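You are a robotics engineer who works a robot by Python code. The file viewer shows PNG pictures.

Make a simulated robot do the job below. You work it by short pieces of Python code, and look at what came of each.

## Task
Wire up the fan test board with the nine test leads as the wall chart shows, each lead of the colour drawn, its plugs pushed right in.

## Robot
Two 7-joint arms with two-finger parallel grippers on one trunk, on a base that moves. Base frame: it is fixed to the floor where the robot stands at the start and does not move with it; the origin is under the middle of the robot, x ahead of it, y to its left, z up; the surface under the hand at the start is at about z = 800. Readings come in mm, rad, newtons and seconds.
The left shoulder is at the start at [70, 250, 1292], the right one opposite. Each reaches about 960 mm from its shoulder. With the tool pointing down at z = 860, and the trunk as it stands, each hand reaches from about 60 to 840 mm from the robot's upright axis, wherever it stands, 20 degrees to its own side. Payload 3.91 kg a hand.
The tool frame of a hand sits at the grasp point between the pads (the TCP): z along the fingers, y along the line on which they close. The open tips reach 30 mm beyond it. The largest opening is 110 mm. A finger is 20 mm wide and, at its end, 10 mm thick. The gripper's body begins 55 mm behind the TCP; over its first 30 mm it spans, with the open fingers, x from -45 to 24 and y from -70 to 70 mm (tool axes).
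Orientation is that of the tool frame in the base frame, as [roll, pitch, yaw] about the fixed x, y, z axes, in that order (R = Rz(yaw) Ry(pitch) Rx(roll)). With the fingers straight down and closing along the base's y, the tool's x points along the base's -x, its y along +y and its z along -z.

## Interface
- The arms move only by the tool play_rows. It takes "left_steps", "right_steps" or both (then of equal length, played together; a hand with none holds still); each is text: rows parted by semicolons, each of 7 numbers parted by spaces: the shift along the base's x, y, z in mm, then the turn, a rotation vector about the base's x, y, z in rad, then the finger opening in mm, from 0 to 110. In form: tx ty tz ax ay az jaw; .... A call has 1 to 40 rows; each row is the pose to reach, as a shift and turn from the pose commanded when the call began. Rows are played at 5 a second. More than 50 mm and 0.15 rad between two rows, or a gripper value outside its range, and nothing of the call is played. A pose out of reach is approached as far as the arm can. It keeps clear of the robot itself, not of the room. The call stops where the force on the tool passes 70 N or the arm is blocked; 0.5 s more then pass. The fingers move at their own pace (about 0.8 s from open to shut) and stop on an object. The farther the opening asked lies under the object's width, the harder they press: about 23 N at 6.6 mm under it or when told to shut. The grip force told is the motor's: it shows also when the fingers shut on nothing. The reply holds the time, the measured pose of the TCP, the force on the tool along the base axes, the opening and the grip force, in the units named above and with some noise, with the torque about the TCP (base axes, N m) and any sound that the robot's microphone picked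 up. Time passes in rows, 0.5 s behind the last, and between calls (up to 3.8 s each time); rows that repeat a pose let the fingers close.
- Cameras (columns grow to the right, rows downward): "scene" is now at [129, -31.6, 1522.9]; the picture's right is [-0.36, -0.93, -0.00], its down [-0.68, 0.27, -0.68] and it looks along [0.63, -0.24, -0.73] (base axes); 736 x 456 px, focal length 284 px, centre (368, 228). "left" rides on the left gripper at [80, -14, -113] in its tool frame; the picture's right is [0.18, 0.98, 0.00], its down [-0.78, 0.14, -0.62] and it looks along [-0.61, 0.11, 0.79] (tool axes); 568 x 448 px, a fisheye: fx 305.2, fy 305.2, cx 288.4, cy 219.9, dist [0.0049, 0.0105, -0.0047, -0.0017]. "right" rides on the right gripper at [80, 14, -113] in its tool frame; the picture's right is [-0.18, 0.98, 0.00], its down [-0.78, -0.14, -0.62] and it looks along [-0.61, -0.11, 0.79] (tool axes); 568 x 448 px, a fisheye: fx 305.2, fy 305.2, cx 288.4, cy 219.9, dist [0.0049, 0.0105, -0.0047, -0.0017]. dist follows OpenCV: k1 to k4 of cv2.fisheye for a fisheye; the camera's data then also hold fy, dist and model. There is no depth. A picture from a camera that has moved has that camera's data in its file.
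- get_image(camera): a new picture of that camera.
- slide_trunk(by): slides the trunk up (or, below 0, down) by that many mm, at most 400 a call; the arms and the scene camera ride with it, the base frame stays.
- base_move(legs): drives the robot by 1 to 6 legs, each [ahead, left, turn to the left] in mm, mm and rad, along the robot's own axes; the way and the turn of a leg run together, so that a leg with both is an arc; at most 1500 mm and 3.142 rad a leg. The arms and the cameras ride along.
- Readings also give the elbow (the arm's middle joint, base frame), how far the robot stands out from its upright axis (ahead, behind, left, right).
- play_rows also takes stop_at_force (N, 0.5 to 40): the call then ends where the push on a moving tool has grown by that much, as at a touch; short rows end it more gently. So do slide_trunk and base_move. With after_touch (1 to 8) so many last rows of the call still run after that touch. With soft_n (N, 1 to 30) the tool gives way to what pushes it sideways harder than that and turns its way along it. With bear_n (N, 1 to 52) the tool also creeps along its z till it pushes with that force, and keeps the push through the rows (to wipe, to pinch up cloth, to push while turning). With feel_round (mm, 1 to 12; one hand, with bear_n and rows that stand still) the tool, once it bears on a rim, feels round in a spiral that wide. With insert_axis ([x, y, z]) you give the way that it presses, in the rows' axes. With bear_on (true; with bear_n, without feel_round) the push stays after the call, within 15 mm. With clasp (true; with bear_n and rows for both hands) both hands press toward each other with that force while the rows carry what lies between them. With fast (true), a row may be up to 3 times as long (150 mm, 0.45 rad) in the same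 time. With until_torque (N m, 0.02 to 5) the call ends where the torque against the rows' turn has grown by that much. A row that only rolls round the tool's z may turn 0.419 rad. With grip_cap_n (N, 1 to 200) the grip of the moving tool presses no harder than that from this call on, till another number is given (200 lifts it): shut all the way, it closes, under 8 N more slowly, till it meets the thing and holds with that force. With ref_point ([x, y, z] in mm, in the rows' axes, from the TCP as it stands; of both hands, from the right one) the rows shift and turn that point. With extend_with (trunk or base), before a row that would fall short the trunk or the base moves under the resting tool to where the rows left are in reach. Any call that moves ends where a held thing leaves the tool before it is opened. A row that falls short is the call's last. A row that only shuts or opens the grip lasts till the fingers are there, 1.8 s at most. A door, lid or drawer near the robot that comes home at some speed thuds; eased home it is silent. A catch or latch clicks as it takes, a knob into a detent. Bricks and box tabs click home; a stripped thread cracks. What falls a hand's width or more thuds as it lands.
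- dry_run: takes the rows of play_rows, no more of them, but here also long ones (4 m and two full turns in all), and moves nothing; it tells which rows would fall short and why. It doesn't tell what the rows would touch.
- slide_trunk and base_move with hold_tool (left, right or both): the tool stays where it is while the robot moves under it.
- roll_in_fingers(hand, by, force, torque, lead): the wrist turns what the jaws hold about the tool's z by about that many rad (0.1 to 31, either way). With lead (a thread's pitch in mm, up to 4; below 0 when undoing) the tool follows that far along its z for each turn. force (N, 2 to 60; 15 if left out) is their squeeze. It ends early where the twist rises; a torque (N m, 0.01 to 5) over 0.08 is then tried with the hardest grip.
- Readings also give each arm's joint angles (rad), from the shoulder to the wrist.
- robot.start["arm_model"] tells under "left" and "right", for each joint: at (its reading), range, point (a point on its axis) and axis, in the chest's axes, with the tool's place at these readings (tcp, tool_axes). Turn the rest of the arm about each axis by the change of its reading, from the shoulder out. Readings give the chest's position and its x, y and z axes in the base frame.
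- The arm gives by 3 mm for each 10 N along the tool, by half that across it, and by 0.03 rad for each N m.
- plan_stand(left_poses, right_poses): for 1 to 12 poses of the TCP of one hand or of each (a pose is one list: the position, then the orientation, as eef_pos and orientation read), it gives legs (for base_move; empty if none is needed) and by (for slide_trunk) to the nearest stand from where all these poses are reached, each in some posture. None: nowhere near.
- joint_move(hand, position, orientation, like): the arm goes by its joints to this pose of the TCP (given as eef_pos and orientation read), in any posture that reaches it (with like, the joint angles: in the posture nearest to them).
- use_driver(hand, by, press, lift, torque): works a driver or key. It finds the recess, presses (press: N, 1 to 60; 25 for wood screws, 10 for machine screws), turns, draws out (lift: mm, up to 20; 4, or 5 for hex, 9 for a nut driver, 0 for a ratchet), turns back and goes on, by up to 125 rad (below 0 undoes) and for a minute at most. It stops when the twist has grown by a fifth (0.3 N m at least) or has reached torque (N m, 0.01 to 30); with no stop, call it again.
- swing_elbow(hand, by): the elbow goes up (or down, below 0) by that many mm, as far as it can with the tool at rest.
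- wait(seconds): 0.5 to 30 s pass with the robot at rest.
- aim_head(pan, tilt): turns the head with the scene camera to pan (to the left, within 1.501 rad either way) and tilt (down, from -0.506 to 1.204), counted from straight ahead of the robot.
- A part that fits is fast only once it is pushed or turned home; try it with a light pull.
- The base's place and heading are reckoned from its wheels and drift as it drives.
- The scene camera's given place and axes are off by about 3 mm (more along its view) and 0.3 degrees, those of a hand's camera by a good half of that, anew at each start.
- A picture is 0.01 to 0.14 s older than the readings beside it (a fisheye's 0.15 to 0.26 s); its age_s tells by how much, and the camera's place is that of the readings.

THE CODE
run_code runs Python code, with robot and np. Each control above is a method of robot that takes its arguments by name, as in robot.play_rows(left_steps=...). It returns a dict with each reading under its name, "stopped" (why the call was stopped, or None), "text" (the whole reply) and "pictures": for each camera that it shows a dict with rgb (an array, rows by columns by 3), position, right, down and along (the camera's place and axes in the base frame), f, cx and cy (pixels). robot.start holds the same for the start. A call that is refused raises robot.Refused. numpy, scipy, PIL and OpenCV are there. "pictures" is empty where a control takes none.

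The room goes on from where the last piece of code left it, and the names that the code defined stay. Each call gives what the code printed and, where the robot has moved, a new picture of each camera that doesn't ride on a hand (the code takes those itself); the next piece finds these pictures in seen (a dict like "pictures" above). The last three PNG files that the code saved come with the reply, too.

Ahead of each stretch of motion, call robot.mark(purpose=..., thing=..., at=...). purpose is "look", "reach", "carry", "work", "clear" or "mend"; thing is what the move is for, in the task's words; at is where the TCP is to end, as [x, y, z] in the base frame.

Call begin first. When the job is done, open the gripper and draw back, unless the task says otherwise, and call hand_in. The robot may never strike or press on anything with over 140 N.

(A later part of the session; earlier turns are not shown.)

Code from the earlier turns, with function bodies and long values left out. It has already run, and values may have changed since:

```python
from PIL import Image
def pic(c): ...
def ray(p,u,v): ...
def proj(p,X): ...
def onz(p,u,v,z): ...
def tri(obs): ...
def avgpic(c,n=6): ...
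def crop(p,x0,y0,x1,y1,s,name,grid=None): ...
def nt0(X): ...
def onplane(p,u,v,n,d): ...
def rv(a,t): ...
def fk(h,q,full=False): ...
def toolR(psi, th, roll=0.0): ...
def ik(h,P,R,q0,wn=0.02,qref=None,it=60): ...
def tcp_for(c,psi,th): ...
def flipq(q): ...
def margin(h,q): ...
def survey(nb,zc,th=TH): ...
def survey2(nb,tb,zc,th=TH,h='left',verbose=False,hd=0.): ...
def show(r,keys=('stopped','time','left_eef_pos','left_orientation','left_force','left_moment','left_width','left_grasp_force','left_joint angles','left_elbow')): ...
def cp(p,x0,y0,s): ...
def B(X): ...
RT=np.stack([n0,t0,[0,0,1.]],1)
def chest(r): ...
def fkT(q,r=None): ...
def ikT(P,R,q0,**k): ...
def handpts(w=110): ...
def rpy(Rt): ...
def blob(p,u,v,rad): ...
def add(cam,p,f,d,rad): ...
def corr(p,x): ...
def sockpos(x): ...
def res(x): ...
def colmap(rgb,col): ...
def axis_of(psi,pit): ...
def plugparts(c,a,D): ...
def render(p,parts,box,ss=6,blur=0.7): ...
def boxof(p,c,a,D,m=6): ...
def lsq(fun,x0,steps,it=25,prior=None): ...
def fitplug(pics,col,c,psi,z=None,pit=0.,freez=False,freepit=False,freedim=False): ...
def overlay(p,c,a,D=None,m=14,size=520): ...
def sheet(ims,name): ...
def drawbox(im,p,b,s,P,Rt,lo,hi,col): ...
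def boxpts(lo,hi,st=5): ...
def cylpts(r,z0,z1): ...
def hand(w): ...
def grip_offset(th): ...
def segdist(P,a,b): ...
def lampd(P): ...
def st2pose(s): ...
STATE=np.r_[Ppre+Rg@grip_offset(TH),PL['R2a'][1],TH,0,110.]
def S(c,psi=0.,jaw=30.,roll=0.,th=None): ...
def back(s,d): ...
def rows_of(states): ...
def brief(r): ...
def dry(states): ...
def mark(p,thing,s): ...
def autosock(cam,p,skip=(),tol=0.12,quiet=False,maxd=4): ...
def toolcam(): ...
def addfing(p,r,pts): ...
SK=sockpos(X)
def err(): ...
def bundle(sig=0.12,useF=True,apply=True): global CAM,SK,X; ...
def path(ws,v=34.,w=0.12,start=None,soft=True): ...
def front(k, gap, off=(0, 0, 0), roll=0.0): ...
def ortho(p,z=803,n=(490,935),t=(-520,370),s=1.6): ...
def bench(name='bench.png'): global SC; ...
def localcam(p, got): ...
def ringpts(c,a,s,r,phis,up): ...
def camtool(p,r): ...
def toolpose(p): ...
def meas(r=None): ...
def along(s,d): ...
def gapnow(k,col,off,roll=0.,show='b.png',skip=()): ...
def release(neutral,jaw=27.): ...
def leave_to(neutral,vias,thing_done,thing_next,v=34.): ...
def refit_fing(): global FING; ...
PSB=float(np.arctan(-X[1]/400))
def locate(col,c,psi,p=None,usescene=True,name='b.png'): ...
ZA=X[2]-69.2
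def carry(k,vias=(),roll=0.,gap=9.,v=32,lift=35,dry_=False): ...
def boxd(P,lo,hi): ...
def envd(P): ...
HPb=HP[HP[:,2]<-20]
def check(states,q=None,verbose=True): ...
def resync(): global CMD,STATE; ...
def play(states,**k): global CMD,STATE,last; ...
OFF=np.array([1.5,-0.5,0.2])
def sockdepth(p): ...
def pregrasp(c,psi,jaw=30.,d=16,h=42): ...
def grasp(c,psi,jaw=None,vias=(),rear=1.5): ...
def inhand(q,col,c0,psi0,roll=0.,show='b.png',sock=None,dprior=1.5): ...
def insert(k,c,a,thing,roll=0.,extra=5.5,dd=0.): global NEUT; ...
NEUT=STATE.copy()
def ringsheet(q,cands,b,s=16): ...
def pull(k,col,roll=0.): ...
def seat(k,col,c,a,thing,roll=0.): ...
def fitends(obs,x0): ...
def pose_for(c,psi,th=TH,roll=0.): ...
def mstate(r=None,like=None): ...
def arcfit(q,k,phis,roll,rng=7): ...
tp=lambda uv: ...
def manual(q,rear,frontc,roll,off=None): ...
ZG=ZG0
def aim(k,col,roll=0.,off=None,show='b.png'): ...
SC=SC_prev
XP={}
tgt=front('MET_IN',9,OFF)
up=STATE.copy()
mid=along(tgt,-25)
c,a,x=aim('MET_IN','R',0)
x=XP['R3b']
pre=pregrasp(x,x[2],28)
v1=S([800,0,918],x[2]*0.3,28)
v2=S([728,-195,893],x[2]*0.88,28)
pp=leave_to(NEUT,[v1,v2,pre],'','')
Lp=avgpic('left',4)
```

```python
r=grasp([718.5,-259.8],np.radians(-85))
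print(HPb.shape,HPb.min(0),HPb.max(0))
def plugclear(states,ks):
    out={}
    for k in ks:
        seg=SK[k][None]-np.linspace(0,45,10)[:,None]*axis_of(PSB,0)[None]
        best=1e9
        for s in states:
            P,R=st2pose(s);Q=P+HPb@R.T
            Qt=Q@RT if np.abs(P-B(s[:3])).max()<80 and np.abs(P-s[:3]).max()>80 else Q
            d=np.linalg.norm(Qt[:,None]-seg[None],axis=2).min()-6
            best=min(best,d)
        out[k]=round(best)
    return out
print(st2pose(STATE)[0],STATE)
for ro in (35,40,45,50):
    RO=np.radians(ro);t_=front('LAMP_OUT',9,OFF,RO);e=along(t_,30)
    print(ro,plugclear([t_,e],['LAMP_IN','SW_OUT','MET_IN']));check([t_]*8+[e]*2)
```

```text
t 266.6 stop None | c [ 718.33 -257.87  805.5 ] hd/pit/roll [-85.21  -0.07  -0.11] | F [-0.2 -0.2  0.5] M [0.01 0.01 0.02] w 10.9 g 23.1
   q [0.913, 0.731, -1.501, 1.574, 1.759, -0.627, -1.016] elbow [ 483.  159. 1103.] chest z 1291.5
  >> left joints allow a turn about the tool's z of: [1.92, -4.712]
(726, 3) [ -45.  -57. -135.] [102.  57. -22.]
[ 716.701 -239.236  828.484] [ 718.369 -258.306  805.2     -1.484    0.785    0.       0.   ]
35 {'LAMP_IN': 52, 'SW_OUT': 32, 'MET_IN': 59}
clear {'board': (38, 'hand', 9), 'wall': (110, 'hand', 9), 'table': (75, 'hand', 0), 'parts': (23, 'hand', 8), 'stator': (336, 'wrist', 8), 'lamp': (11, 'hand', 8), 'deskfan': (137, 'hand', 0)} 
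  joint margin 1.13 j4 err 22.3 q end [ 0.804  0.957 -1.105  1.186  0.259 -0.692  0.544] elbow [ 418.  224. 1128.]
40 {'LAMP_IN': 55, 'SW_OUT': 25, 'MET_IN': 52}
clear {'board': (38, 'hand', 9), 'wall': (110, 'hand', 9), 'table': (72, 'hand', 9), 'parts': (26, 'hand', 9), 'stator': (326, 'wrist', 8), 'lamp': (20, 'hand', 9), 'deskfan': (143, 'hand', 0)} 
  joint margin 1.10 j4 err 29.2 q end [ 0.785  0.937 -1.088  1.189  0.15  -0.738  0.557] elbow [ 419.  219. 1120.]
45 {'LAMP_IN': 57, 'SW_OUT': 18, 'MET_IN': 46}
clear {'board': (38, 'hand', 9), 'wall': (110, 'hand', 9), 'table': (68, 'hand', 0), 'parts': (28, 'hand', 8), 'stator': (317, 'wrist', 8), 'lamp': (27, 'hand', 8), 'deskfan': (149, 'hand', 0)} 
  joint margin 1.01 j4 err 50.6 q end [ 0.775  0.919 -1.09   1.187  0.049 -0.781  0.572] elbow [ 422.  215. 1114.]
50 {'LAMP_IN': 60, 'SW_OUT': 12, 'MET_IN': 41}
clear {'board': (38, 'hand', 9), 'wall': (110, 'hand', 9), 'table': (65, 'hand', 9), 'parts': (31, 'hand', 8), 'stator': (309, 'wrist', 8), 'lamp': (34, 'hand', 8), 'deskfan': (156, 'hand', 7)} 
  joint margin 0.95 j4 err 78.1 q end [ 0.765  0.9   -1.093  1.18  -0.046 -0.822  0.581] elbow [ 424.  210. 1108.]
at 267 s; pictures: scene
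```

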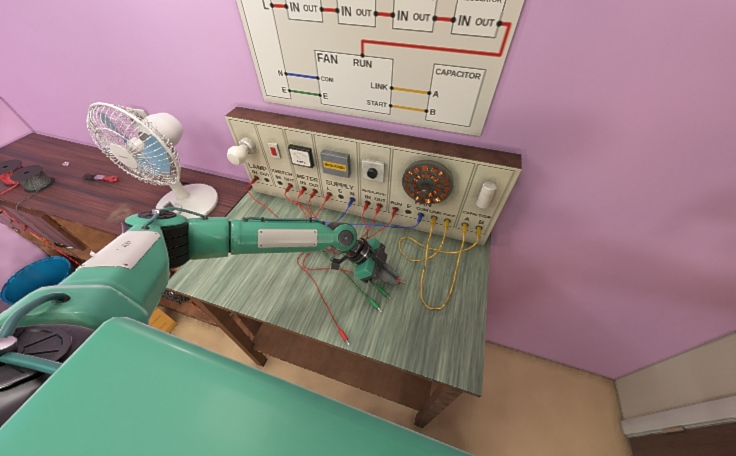

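```python
RO=np.radians(44)
tgt=front('LAMP_OUT',9,OFF,RO);tgt[1]+=2;up=STATE.copy();up[2]+=35
mid=along(tgt,-35);mid[2]+=4
pp=path([up,S([725,-160,900],np.radians(-60),0),S([765,90,912],np.radians(-10),0,roll=0.32),S([815,240,895],0,0,roll=0.92*RO),mid,tgt],v=[22,32,36,32,24,14])
print(len(pp));check(pp);print(plugclear(pp,['LAMP_IN','SW_OUT','MET_IN','MET_OUT']))
print(dry(pp))
```

```text
27
clear {'board': (68, 'hand', 26), 'wall': (140, 'hand', 26), 'table': (36, 'hand', 0), 'parts': (54, 'hand', 26), 'stator': (133, 'hand', 2), 'lamp': (28, 'hand', 26), 'deskfan': (143, 'hand', 21)} 
  joint margin 0.50 j4 err 0.0 q end [ 0.785  1.009 -1.188  1.299  0.061 -0.802  0.677] elbow [ 402.  236. 1135.]
{'LAMP_IN': 65, 'SW_OUT': 41, 'MET_IN': 62, 'MET_OUT': 95}
27 rows: every row is in reach
{'stopped': None, 'text': 'every row is in reach', 'every row is in reach': '', 'pictures': {}}
at 267 s; pictures: scene
```

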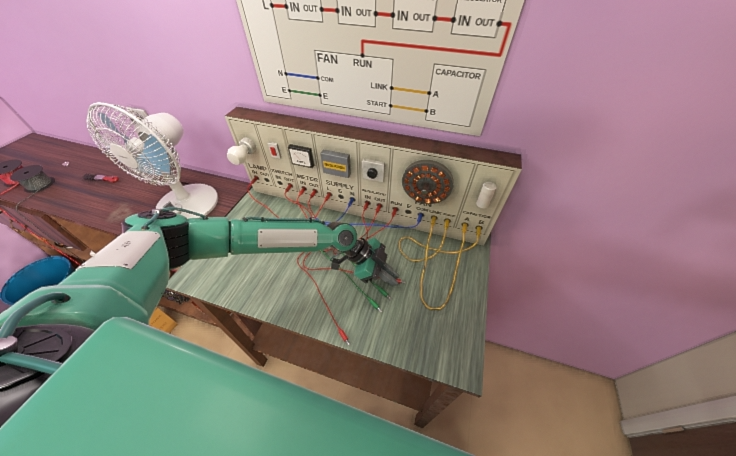

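```python
mark('carry','red lead plug to LAMP OUT',tgt)
play(pp)
c,a,x=aim('LAMP_OUT','R',RO)
bench()
p=avgpic('left',3);Image.fromarray(p['rgb']).resize((1136,896),Image.BICUBIC).save('a.png')
```

```text
t 272.8 stop None | c [886.73 270.29 874.91] hd/pit/roll [-0.04  0.35 43.97] | F [ 0.8  0.3 -0.1] M [-0.01  0.01  0.01] w 11.4 g 23.1
   q [0.787, 1.016, -1.196, 1.309, 0.061, -0.799, 0.682] elbow [ 402.  237. 1138.] chest z 1293.3
  >> left joints allow a turn about the tool's z of: [4.363, -6.283]
sockets 0 cam [0. 0. 0.] rim shift [-0.    0.77 -0.32] rms 0.14 | fit [ 0.14  0.22 -0.38] [0.9 2. ] | tip to socket [ 9.5   0.14 -1.71]
at 273 s; pictures: scene, b.png, bench.png, a.png
```

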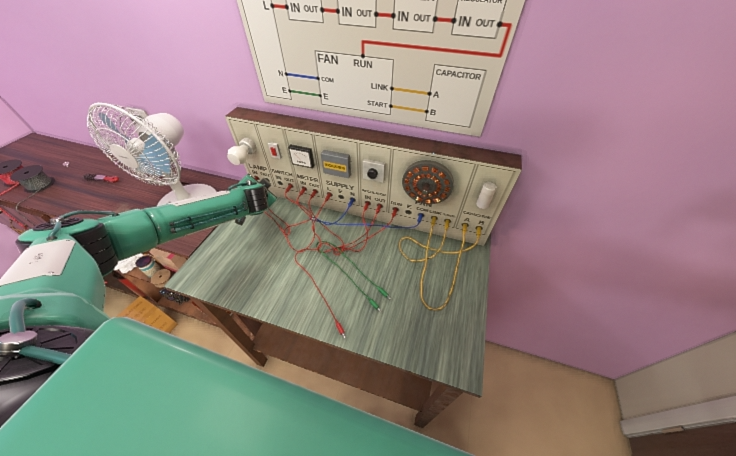

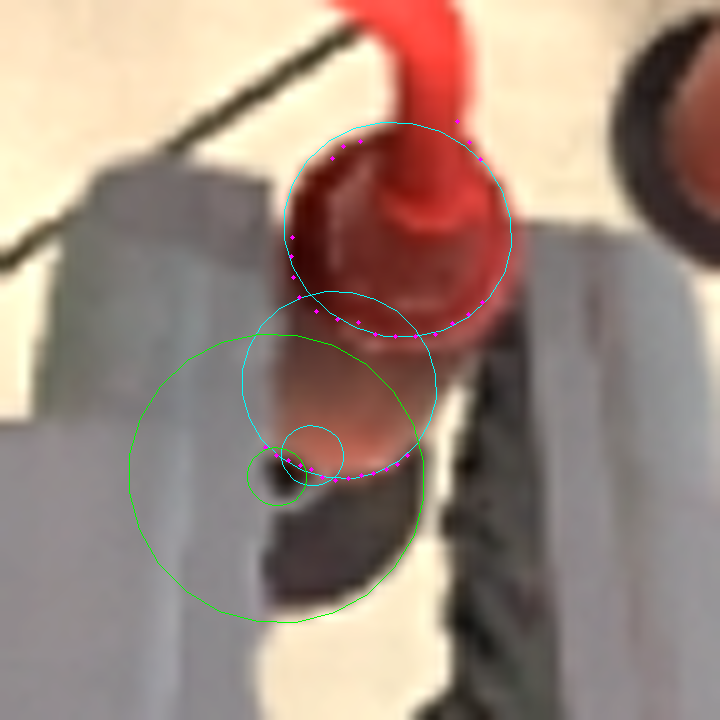

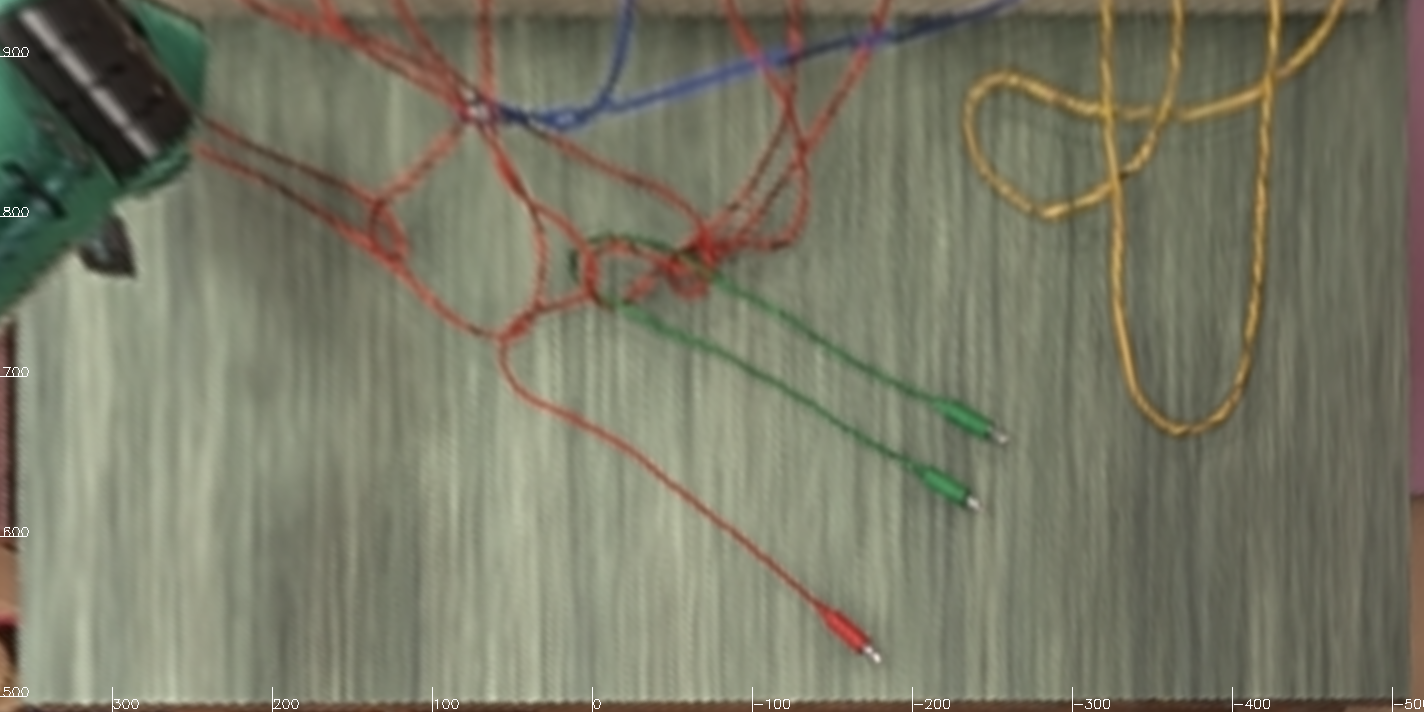

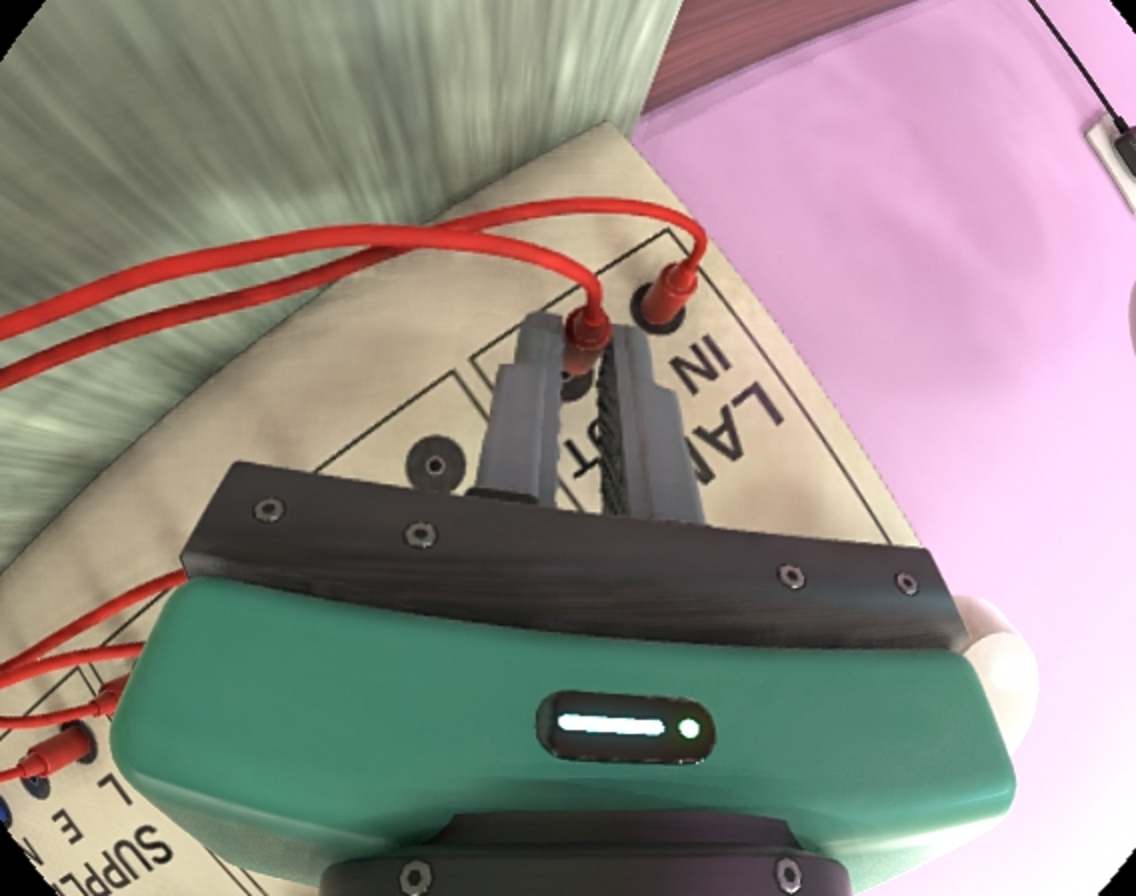

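```python
a2=(a+axis_of(PSB,0))/2;a2/=np.linalg.norm(a2);c2=c+(a-a2)*13.75
print(SK['LAMP_OUT']-c2-a2*29.75)
seat('LAMP_OUT','R',c2,a2,'red lead plug into LAMP OUT',RO)
bench()
for nm,col,n_,t_,ps in (('R4b','R',540,-160,-133),('Ga','G',675,-233,-118),('Gb','G',633,-220,-122)):
    x,cost=fitplug([SC],col,[n_,t_,ZA],np.radians(ps));XP[nm]=x
    print(nm,x[:2].round(1),np.degrees(x[2]).round(1),round(cost,3))
```

```text
[ 9.489 -0.01  -1.428]
t 275.0 stop None | c [913.51 270.3  874.92] hd/pit/roll [ 0.35  0.46 44.15] | F [-12.1  -1.2   3.2] M [-0.03  0.13  0.15] w 11.4 g 22.9
   q [0.846, 0.951, -1.225, 1.199, 0.094, -0.771, 0.642] elbow [ 427.  225. 1135.] chest z 1292.8
  >> left joints allow a turn about the tool's z of: [4.363, -6.283]
  >> heard: snap
depth 25.5 lat [ 0.   -0.34 -1.  ] push 12.1 snap True
t 275.8 stop None | c [912.89 272.37 874.18] hd/pit/roll [ 0.36 -0.03 44.18] | F [2.4 1.8 1.7] M [ 0.06 -0.15  0.06] w 11.4 g 23.3
   q [0.838, 0.96, -1.22, 1.213, 0.073, -0.771, 0.66] elbow [ 425.  225. 1132.] chest z 1293.8
  >> left joints allow a turn about the tool's z of: [4.363, -6.283]
pull 2.4 moved -0.62
sockets 0 cam [0. 0. 0.] fit [ 0.22  0.26 -0.24] [1.2 3.3] | face to socket [-0.74 -2.8  -0.49] tip to socket [-16.71  -2.51  -1.37]
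R4b [ 549.5 -150.1] -130.4 0.021
Ga [ 672.6 -233.5] -118.2 0.103
Gb [ 631.5 -219.3] -121.5 0.106
at 276 s; pictures: scene, c.png, bench.png
```

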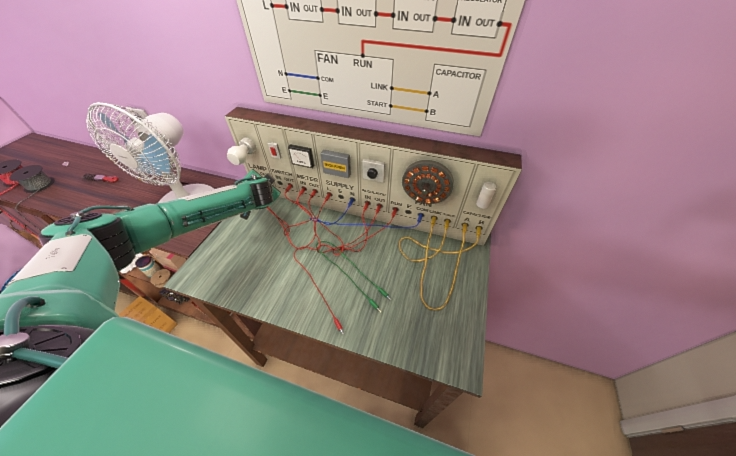

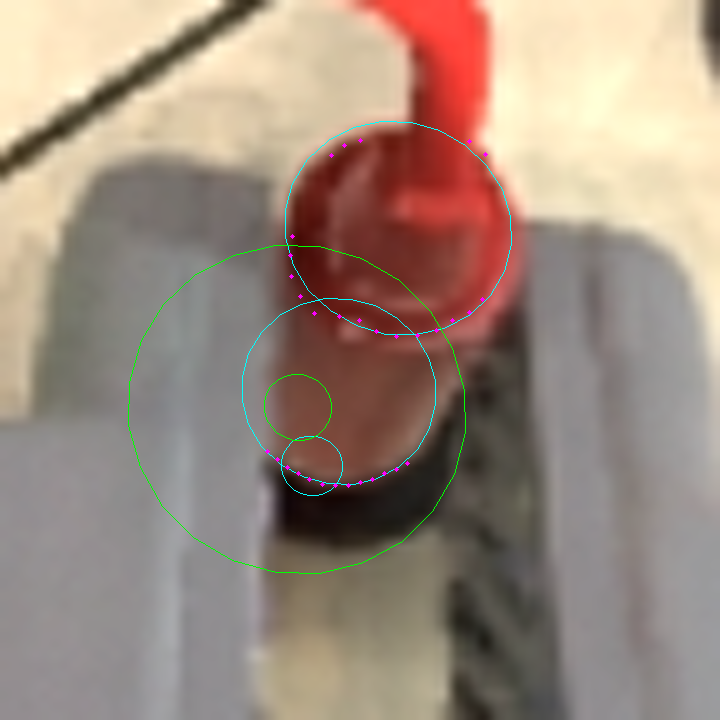

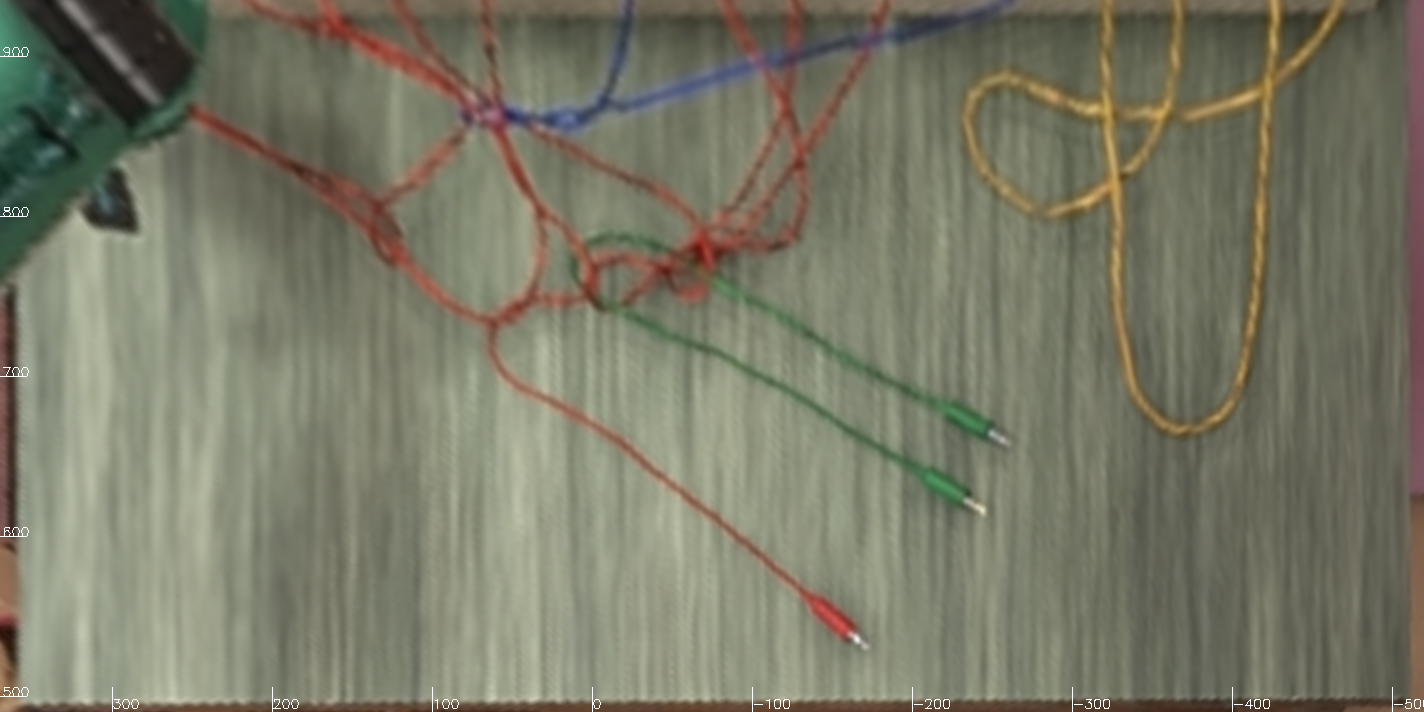

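```python
x=XP['R4b'];pre=pregrasp(x,x[2],28)
rel,b=release(NEUT,23);out=back(b,45)
vias=[S([795,205,905],np.radians(-6),28,roll=0.58),S([690,40,915],x[2]*0.45,28,roll=0.08),S([585,-110,888],x[2]*0.92,28),pre]
pp=rel+path([out]+vias,v=[20,32,36,36,34],start=b)
print(len(pp));check(pp);print(plugclear(pp,['LAMP_IN','SW_OUT','MET_IN']))
g=S(np.r_[x[:2],ZG],x[2],28);check(pp+[g,g])
dry(pp);
```

```text
30
clear {'board': (42, 'hand', 1), 'wall': (114, 'hand', 1), 'table': (68, 'hand', 1), 'parts': (31, 'hand', 0), 'stator': (234, 'wrist', 29), 'lamp': (24, 'hand', 2), 'deskfan': (151, 'hand', 1)} 
  joint margin 0.63 j4 err 0.0 q end [ 0.865  0.974 -1.426  1.769  1.921 -1.222 -1.718] elbow [ 420.  228. 1139.]
{'LAMP_IN': 55, 'SW_OUT': 21, 'MET_IN': 49}
clear {'board': (42, 'hand', 1), 'wall': (114, 'hand', 1), 'table': (28, 'hand', 30), 'parts': (31, 'hand', 0), 'stator': (234, 'wrist', 29), 'lamp': (24, 'hand', 2), 'deskfan': (151, 'hand', 1)} 
  joint margin 0.63 j4 err 0.0 q end [ 0.804  0.924 -1.443  1.716  1.878 -1.17  -1.747] elbow [ 422.  216. 1117.]
30 rows: every row is in reach
at 276 s; pictures: scene
```

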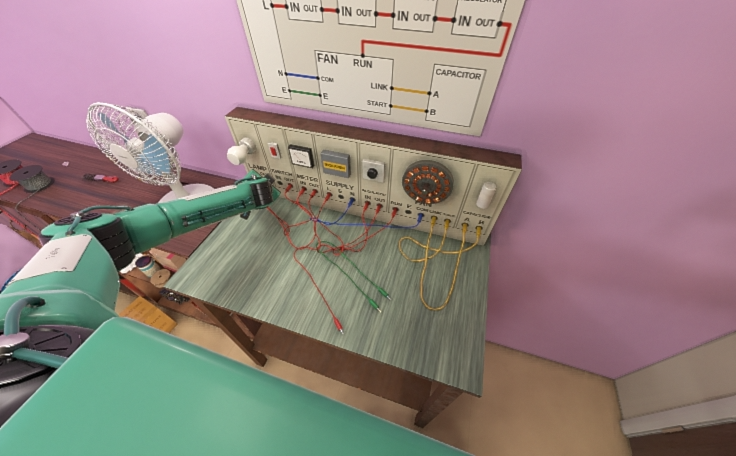

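```python
mark('reach','red lead plug (for SWITCH IN)',pre)
play(pp)
Lp=avgpic('left',4);Image.fromarray(Lp['rgb']).resize((1136,896),Image.BICUBIC).save('a.png')
cc,ps=locate('R',x,x[2],Lp)
```

```text
t 282.4 stop None | c [ 560.8  -138.12  846.72] hd/pit/roll [-130.6    -0.31    0.15] | F [0.1 0.7 0.4] M [-0.02 -0.02 -0.01] w 28.4 g 0.1
   q [0.929, 0.984, -1.511, 1.778, 1.962, -1.185, -1.74] elbow [ 425.  226. 1151.] chest z 1292.9
  >> left joints allow a turn about the tool's z of: [1.222, -5.061]
hand cam [ 549.472 -149.694] -131.4 0.134
scene    [ 549.263 -150.301] -130.5 0.018
at 282 s; pictures: scene, a.png, b.png
```

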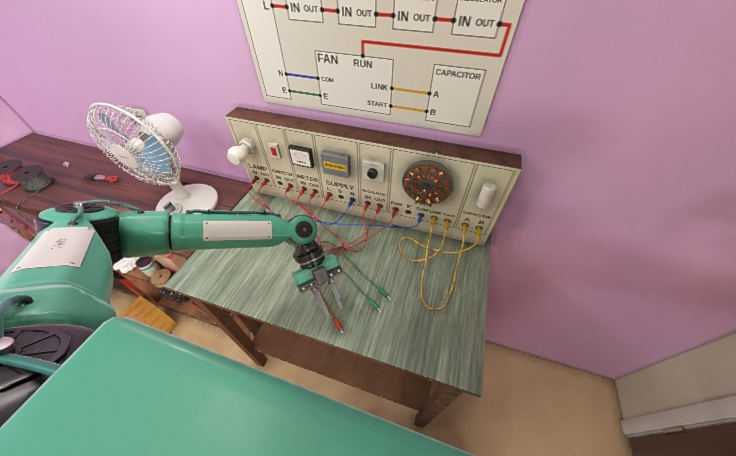

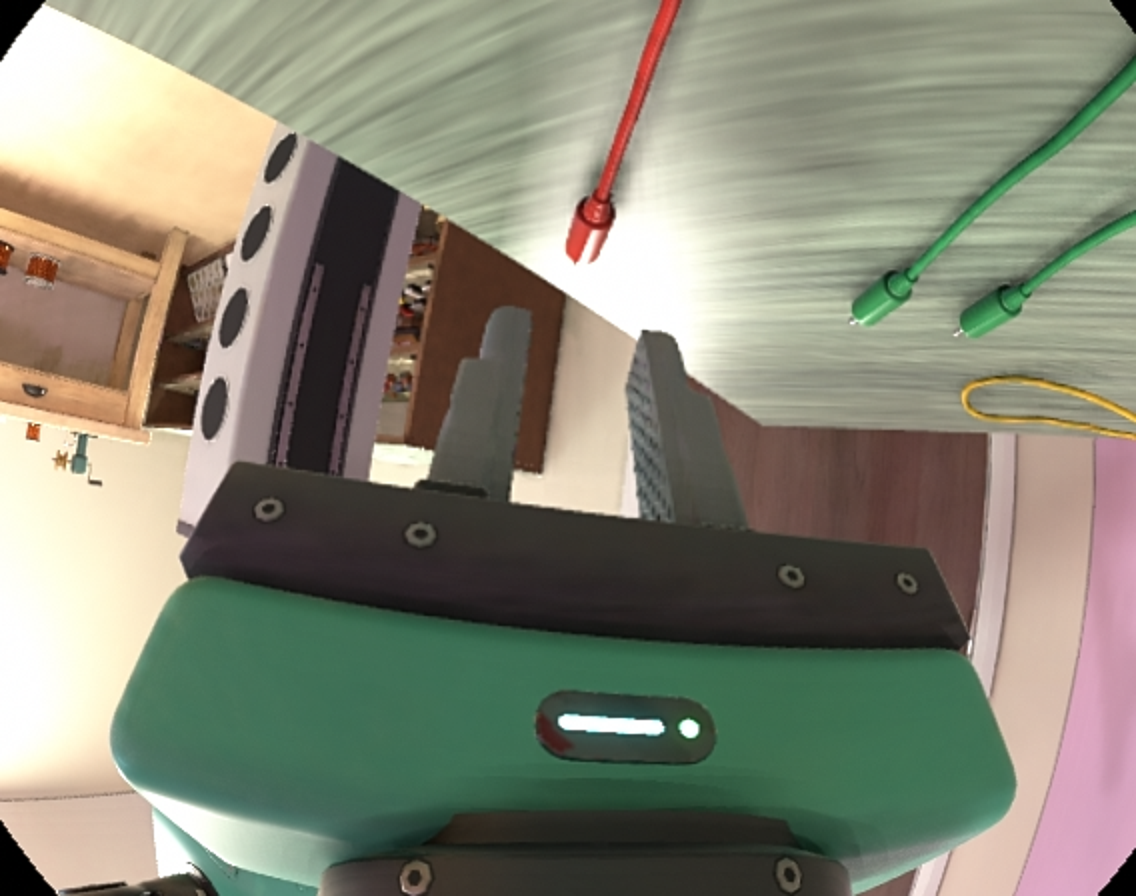

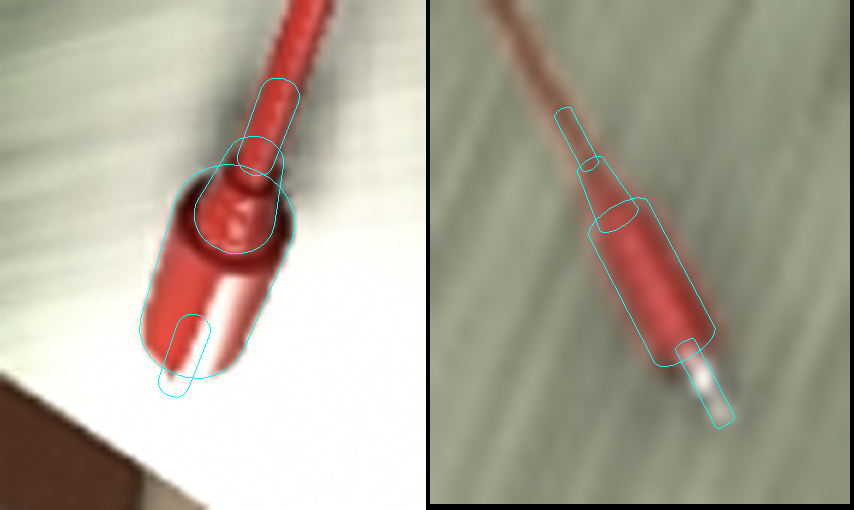

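```python
r=grasp([549.3,-150.1],np.radians(-131))
for ro in (8,12,16,20):
    RO=np.radians(ro);t_=front('SW_IN',9,OFF,RO);t_[1]+=2;e=along(t_,30)
    up=STATE.copy();up[2]+=35;mid=along(t_,-35);mid[2]+=8
    pp=path([up,S([600,-75,898],np.radians(-100),0),S([770,140,912],np.radians(-22),0,roll=0.6*RO),mid,t_],v=[22,32,36,28,14])
    print(ro,len(pp),plugclear(pp+[e],['LAMP_OUT','SW_OUT','MET_IN']));check(pp+[e,back(e,20),back(e,45)])
```

```text
t 284.1 stop None | c [ 550.98 -148.01  806.21] hd/pit/roll [-131.16    0.05    0.06] | F [-0.1 -0.6  0.4] M [0.01 0.01 0.03] w 11.0 g 23.2
   q [0.89, 0.935, -1.557, 1.728, 1.929, -1.124, -1.775] elbow [ 431.  216. 1132.] chest z 1292.4
  >> left joints allow a turn about the tool's z of: [1.222, -5.236]
8 30 {'LAMP_OUT': 39, 'SW_OUT': 26, 'MET_IN': 60}
clear {'board': (38, 'hand', 30), 'wall': (110, 'hand', 30), 'table': (36, 'hand', 0), 'parts': (18, 'hand', 30), 'stator': (235, 'wrist', 1), 'lamp': (11, 'hand', 31), 'deskfan': (139, 'wrist', 30)} 
  joint margin 0.64 j4 err 0.0 q end [ 0.918  1.127 -1.252  1.388  0.804 -0.566  0.565] elbow [ 389.  262. 1182.]
12 30 {'LAMP_OUT': 42, 'SW_OUT': 23, 'MET_IN': 57}
clear {'board': (38, 'hand', 30), 'wall': (110, 'hand', 30), 'table': (36, 'hand', 0), 'parts': (18, 'hand', 30), 'stator': (235, 'wrist', 1), 'lamp': (16, 'hand', 30), 'deskfan': (150, 'wrist', 30)} 
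  joint margin 0.64 j4 err 0.0 q end [ 0.895  1.114 -1.225  1.409  0.69  -0.618  0.608] elbow [ 390.  259. 1176.]
16 30 {'LAMP_OUT': 45, 'SW_OUT': 20, 'MET_IN': 54}
clear {'board': (38, 'hand', 30), 'wall': (110, 'hand', 30), 'table': (36, 'hand', 0), 'parts': (19, 'hand', 30), 'stator': (235, 'wrist', 1), 'lamp': (23, 'hand', 31), 'deskfan': (160, 'hand', 24)} 
  joint margin 0.64 j4 err 0.0 q end [ 0.875  1.1   -1.202  1.427  0.589 -0.671  0.638] elbow [ 392.  257. 1170.]
20 30 {'LAMP_OUT': 48, 'SW_OUT': 17, 'MET_IN': 51}
clear {'board': (38, 'hand', 30), 'wall': (110, 'hand', 30), 'table': (36, 'hand', 0), 'parts': (19, 'hand', 30), 'stator': (235, 'wrist', 1), 'lamp': (29, 'hand', 30), 'deskfan': (164, 'hand', 24)} 
  joint margin 0.64 j4 err 0.0 q end [ 0.854  1.083 -1.182  1.442  0.497 -0.724  0.656] elbow [ 394.  253. 1164.]
at 284 s; pictures: scene
```

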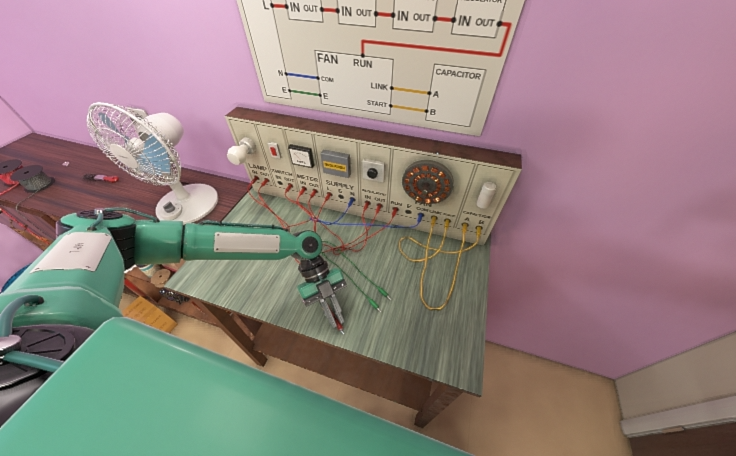

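```python
RO=np.radians(15);tgt=front('SW_IN',9,OFF,RO);tgt[1]+=2
up=STATE.copy();up[2]+=35;mid=along(tgt,-35);mid[2]+=9
pp=path([up,S([600,-75,898],np.radians(-100),0),S([770,140,912],np.radians(-22),0,roll=0.6*RO),mid,tgt],v=[22,32,36,28,14])
mark('carry','red lead plug to SWITCH IN',tgt)
play(pp)
c,a,x=aim('SW_IN','R',RO)
bench()
p=avgpic('left',3);Image.fromarray(p['rgb']).resize((1136,896),Image.BICUBIC).save('a.png')
```

```text
t 290.3 stop None | c [886.21 220.16 873.1 ] hd/pit/roll [ 0.09 -0.16 14.99] | F [ 0.5  0.2 -0.5] M [ 0.01 -0.03 -0.02] w 11.0 g 22.5
   q [0.904, 1.087, -1.311, 1.358, 0.572, -0.569, 0.703] elbow [ 398.  249. 1173.] chest z 1293.3
  >> left joints allow a turn about the tool's z of: [4.712, -5.411]
sockets 0 cam [0. 0. 0.] rim shift [ 0.01 -3.06  0.87] rms 0.77 | fit [ 0.13  0.3  -0.04] [0.1 1.8] | tip to socket [10.31 -6.14  1.03]
at 290 s; pictures: scene, b.png, bench.png, a.png
```

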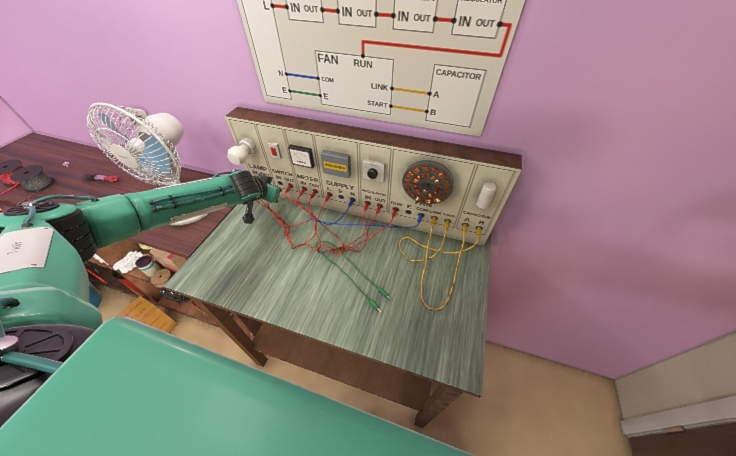

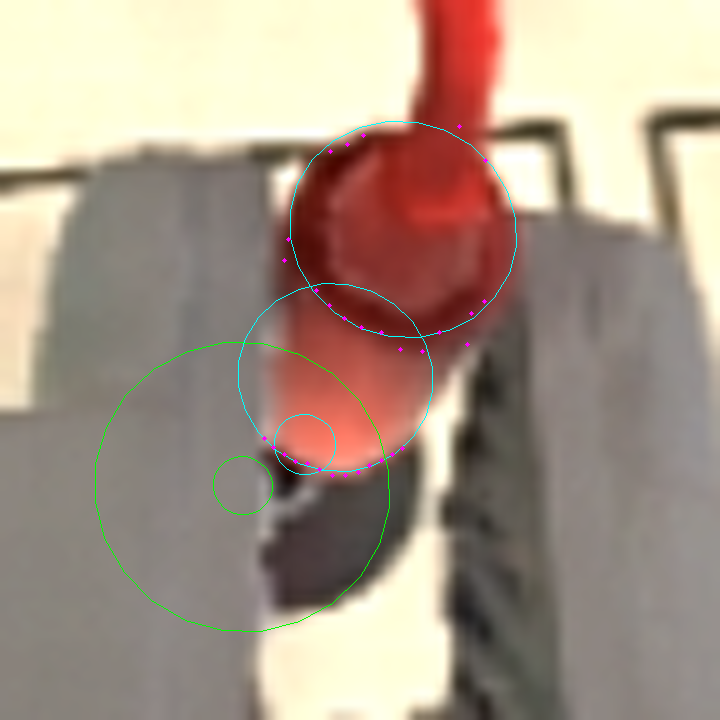

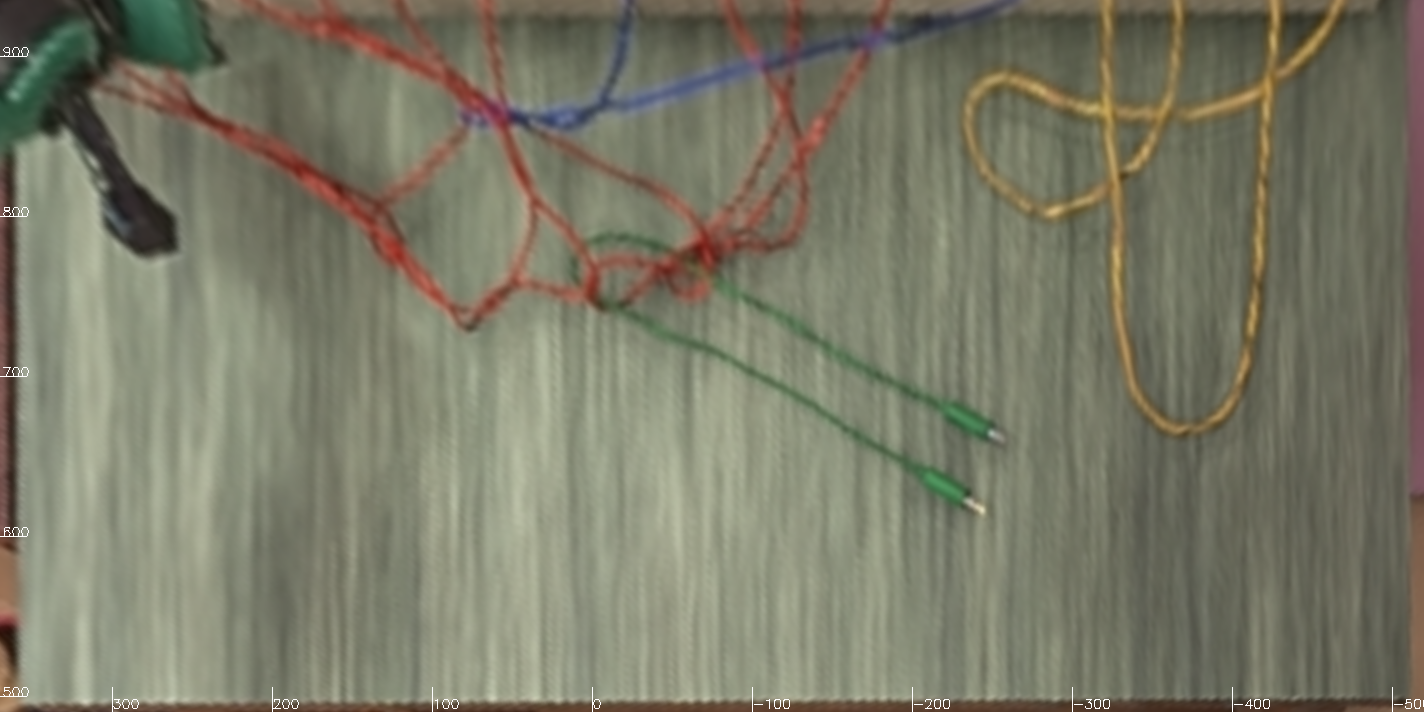

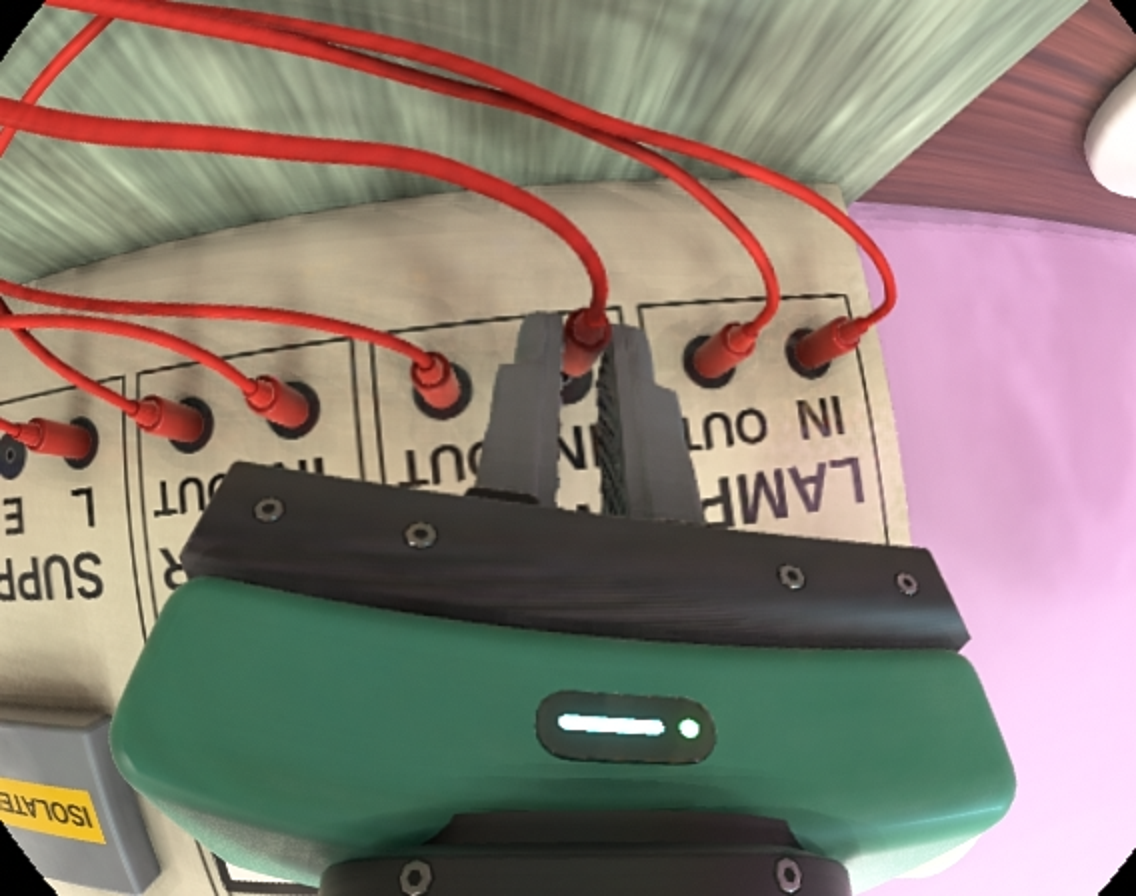

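```python
SK0=SK['SW_IN'].copy();SK['SW_IN']=SK0+[0,2.5,-0.8]
c,a,x=aim('SW_IN','R',RO)
a2=(a+axis_of(PSB,0))/2;a2/=np.linalg.norm(a2);c2=c+(a-a2)*13.75
print(SK['SW_IN']-c2-a2*29.75)
```

```text
sockets 0 cam [0. 0. 0.] rim shift [-0.    0.38 -0.12] rms 0.15 | fit [ 0.26  0.26 -0.1 ] [0.2 1.8] | tip to socket [10.17 -0.22 -0.74]
[10.167 -0.293 -0.485]
at 290 s; pictures: b.png
```

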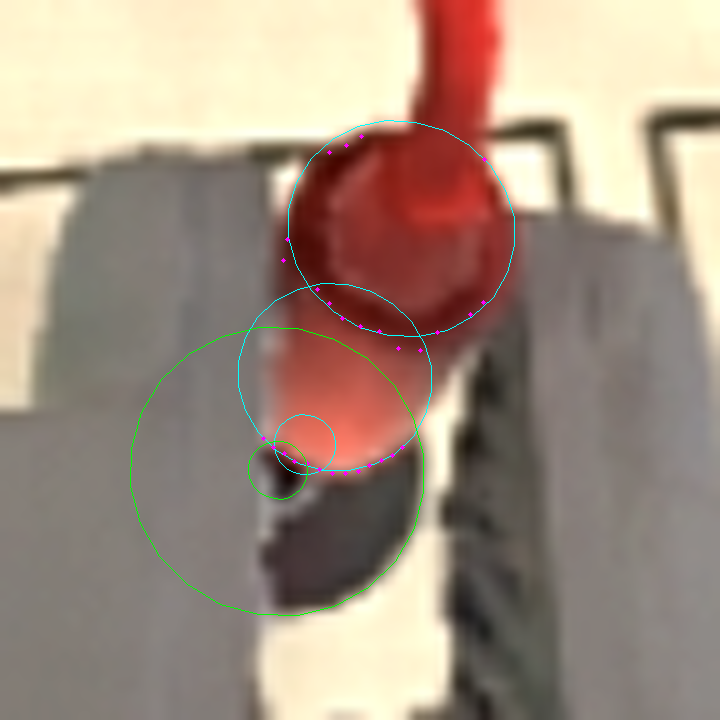

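```python
seat('SW_IN','R',c2,a2,'red lead plug into SWITCH IN',RO)
bench()
crop(SC,295,200,415,320,8,'a.png')
for nm,col,n_,t_,ps in (('Ga','G',675,-233,-118),('Gb','G',633,-220,-122)):
    x,cost=fitplug([SC],col,[n_,t_,ZA],np.radians(ps));XP[nm]=x
    print(nm,x[:2].round(1),np.degrees(x[2]).round(1),round(cost,3))
```

```text
t 292.6 stop None | c [912.24 218.75 873.5 ] hd/pit/roll [ 0.33  0.52 15.1 ] | F [-16.4  -0.9   1.5] M [-0.03  0.32  0.09] w 11.0 g 23.2
   q [0.949, 1.019, -1.321, 1.253, 0.651, -0.567, 0.613] elbow [ 423.  240. 1166.] chest z 1293.7
  >> left joints allow a turn about the tool's z of: [4.712, -5.411]
  >> heard: snap
depth 26.2 lat [ 0.   -0.38  0.02] push 16.4 snap True
t 293.3 stop None | c [911.93 218.41 875.81] hd/pit/roll [ 0.22 -0.16 15.02] | F [2.3 1.9 0.3] M [ 0.04 -0.02  0.07] w 11.0 g 22.6
   q [0.937, 1.031, -1.312, 1.269, 0.625, -0.56, 0.634] elbow [ 417.  241. 1164.] chest z 1293.4
  >> left joints allow a turn about the tool's z of: [4.712, -5.411]
pull 2.3 moved -0.3
sockets 0 cam [0. 0. 0.] fit [0.06 0.35 0.14] [-0.3  2.1] | face to socket [ 0.65  1.15 -3.11] tip to socket [-15.34   1.32  -3.65]
Ga [ 672.5 -233.3] -119.2 0.098
Gb [ 631.7 -218.9] -121.7 0.116
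at 293 s; pictures: scene, c.png, bench.png, a.png
```

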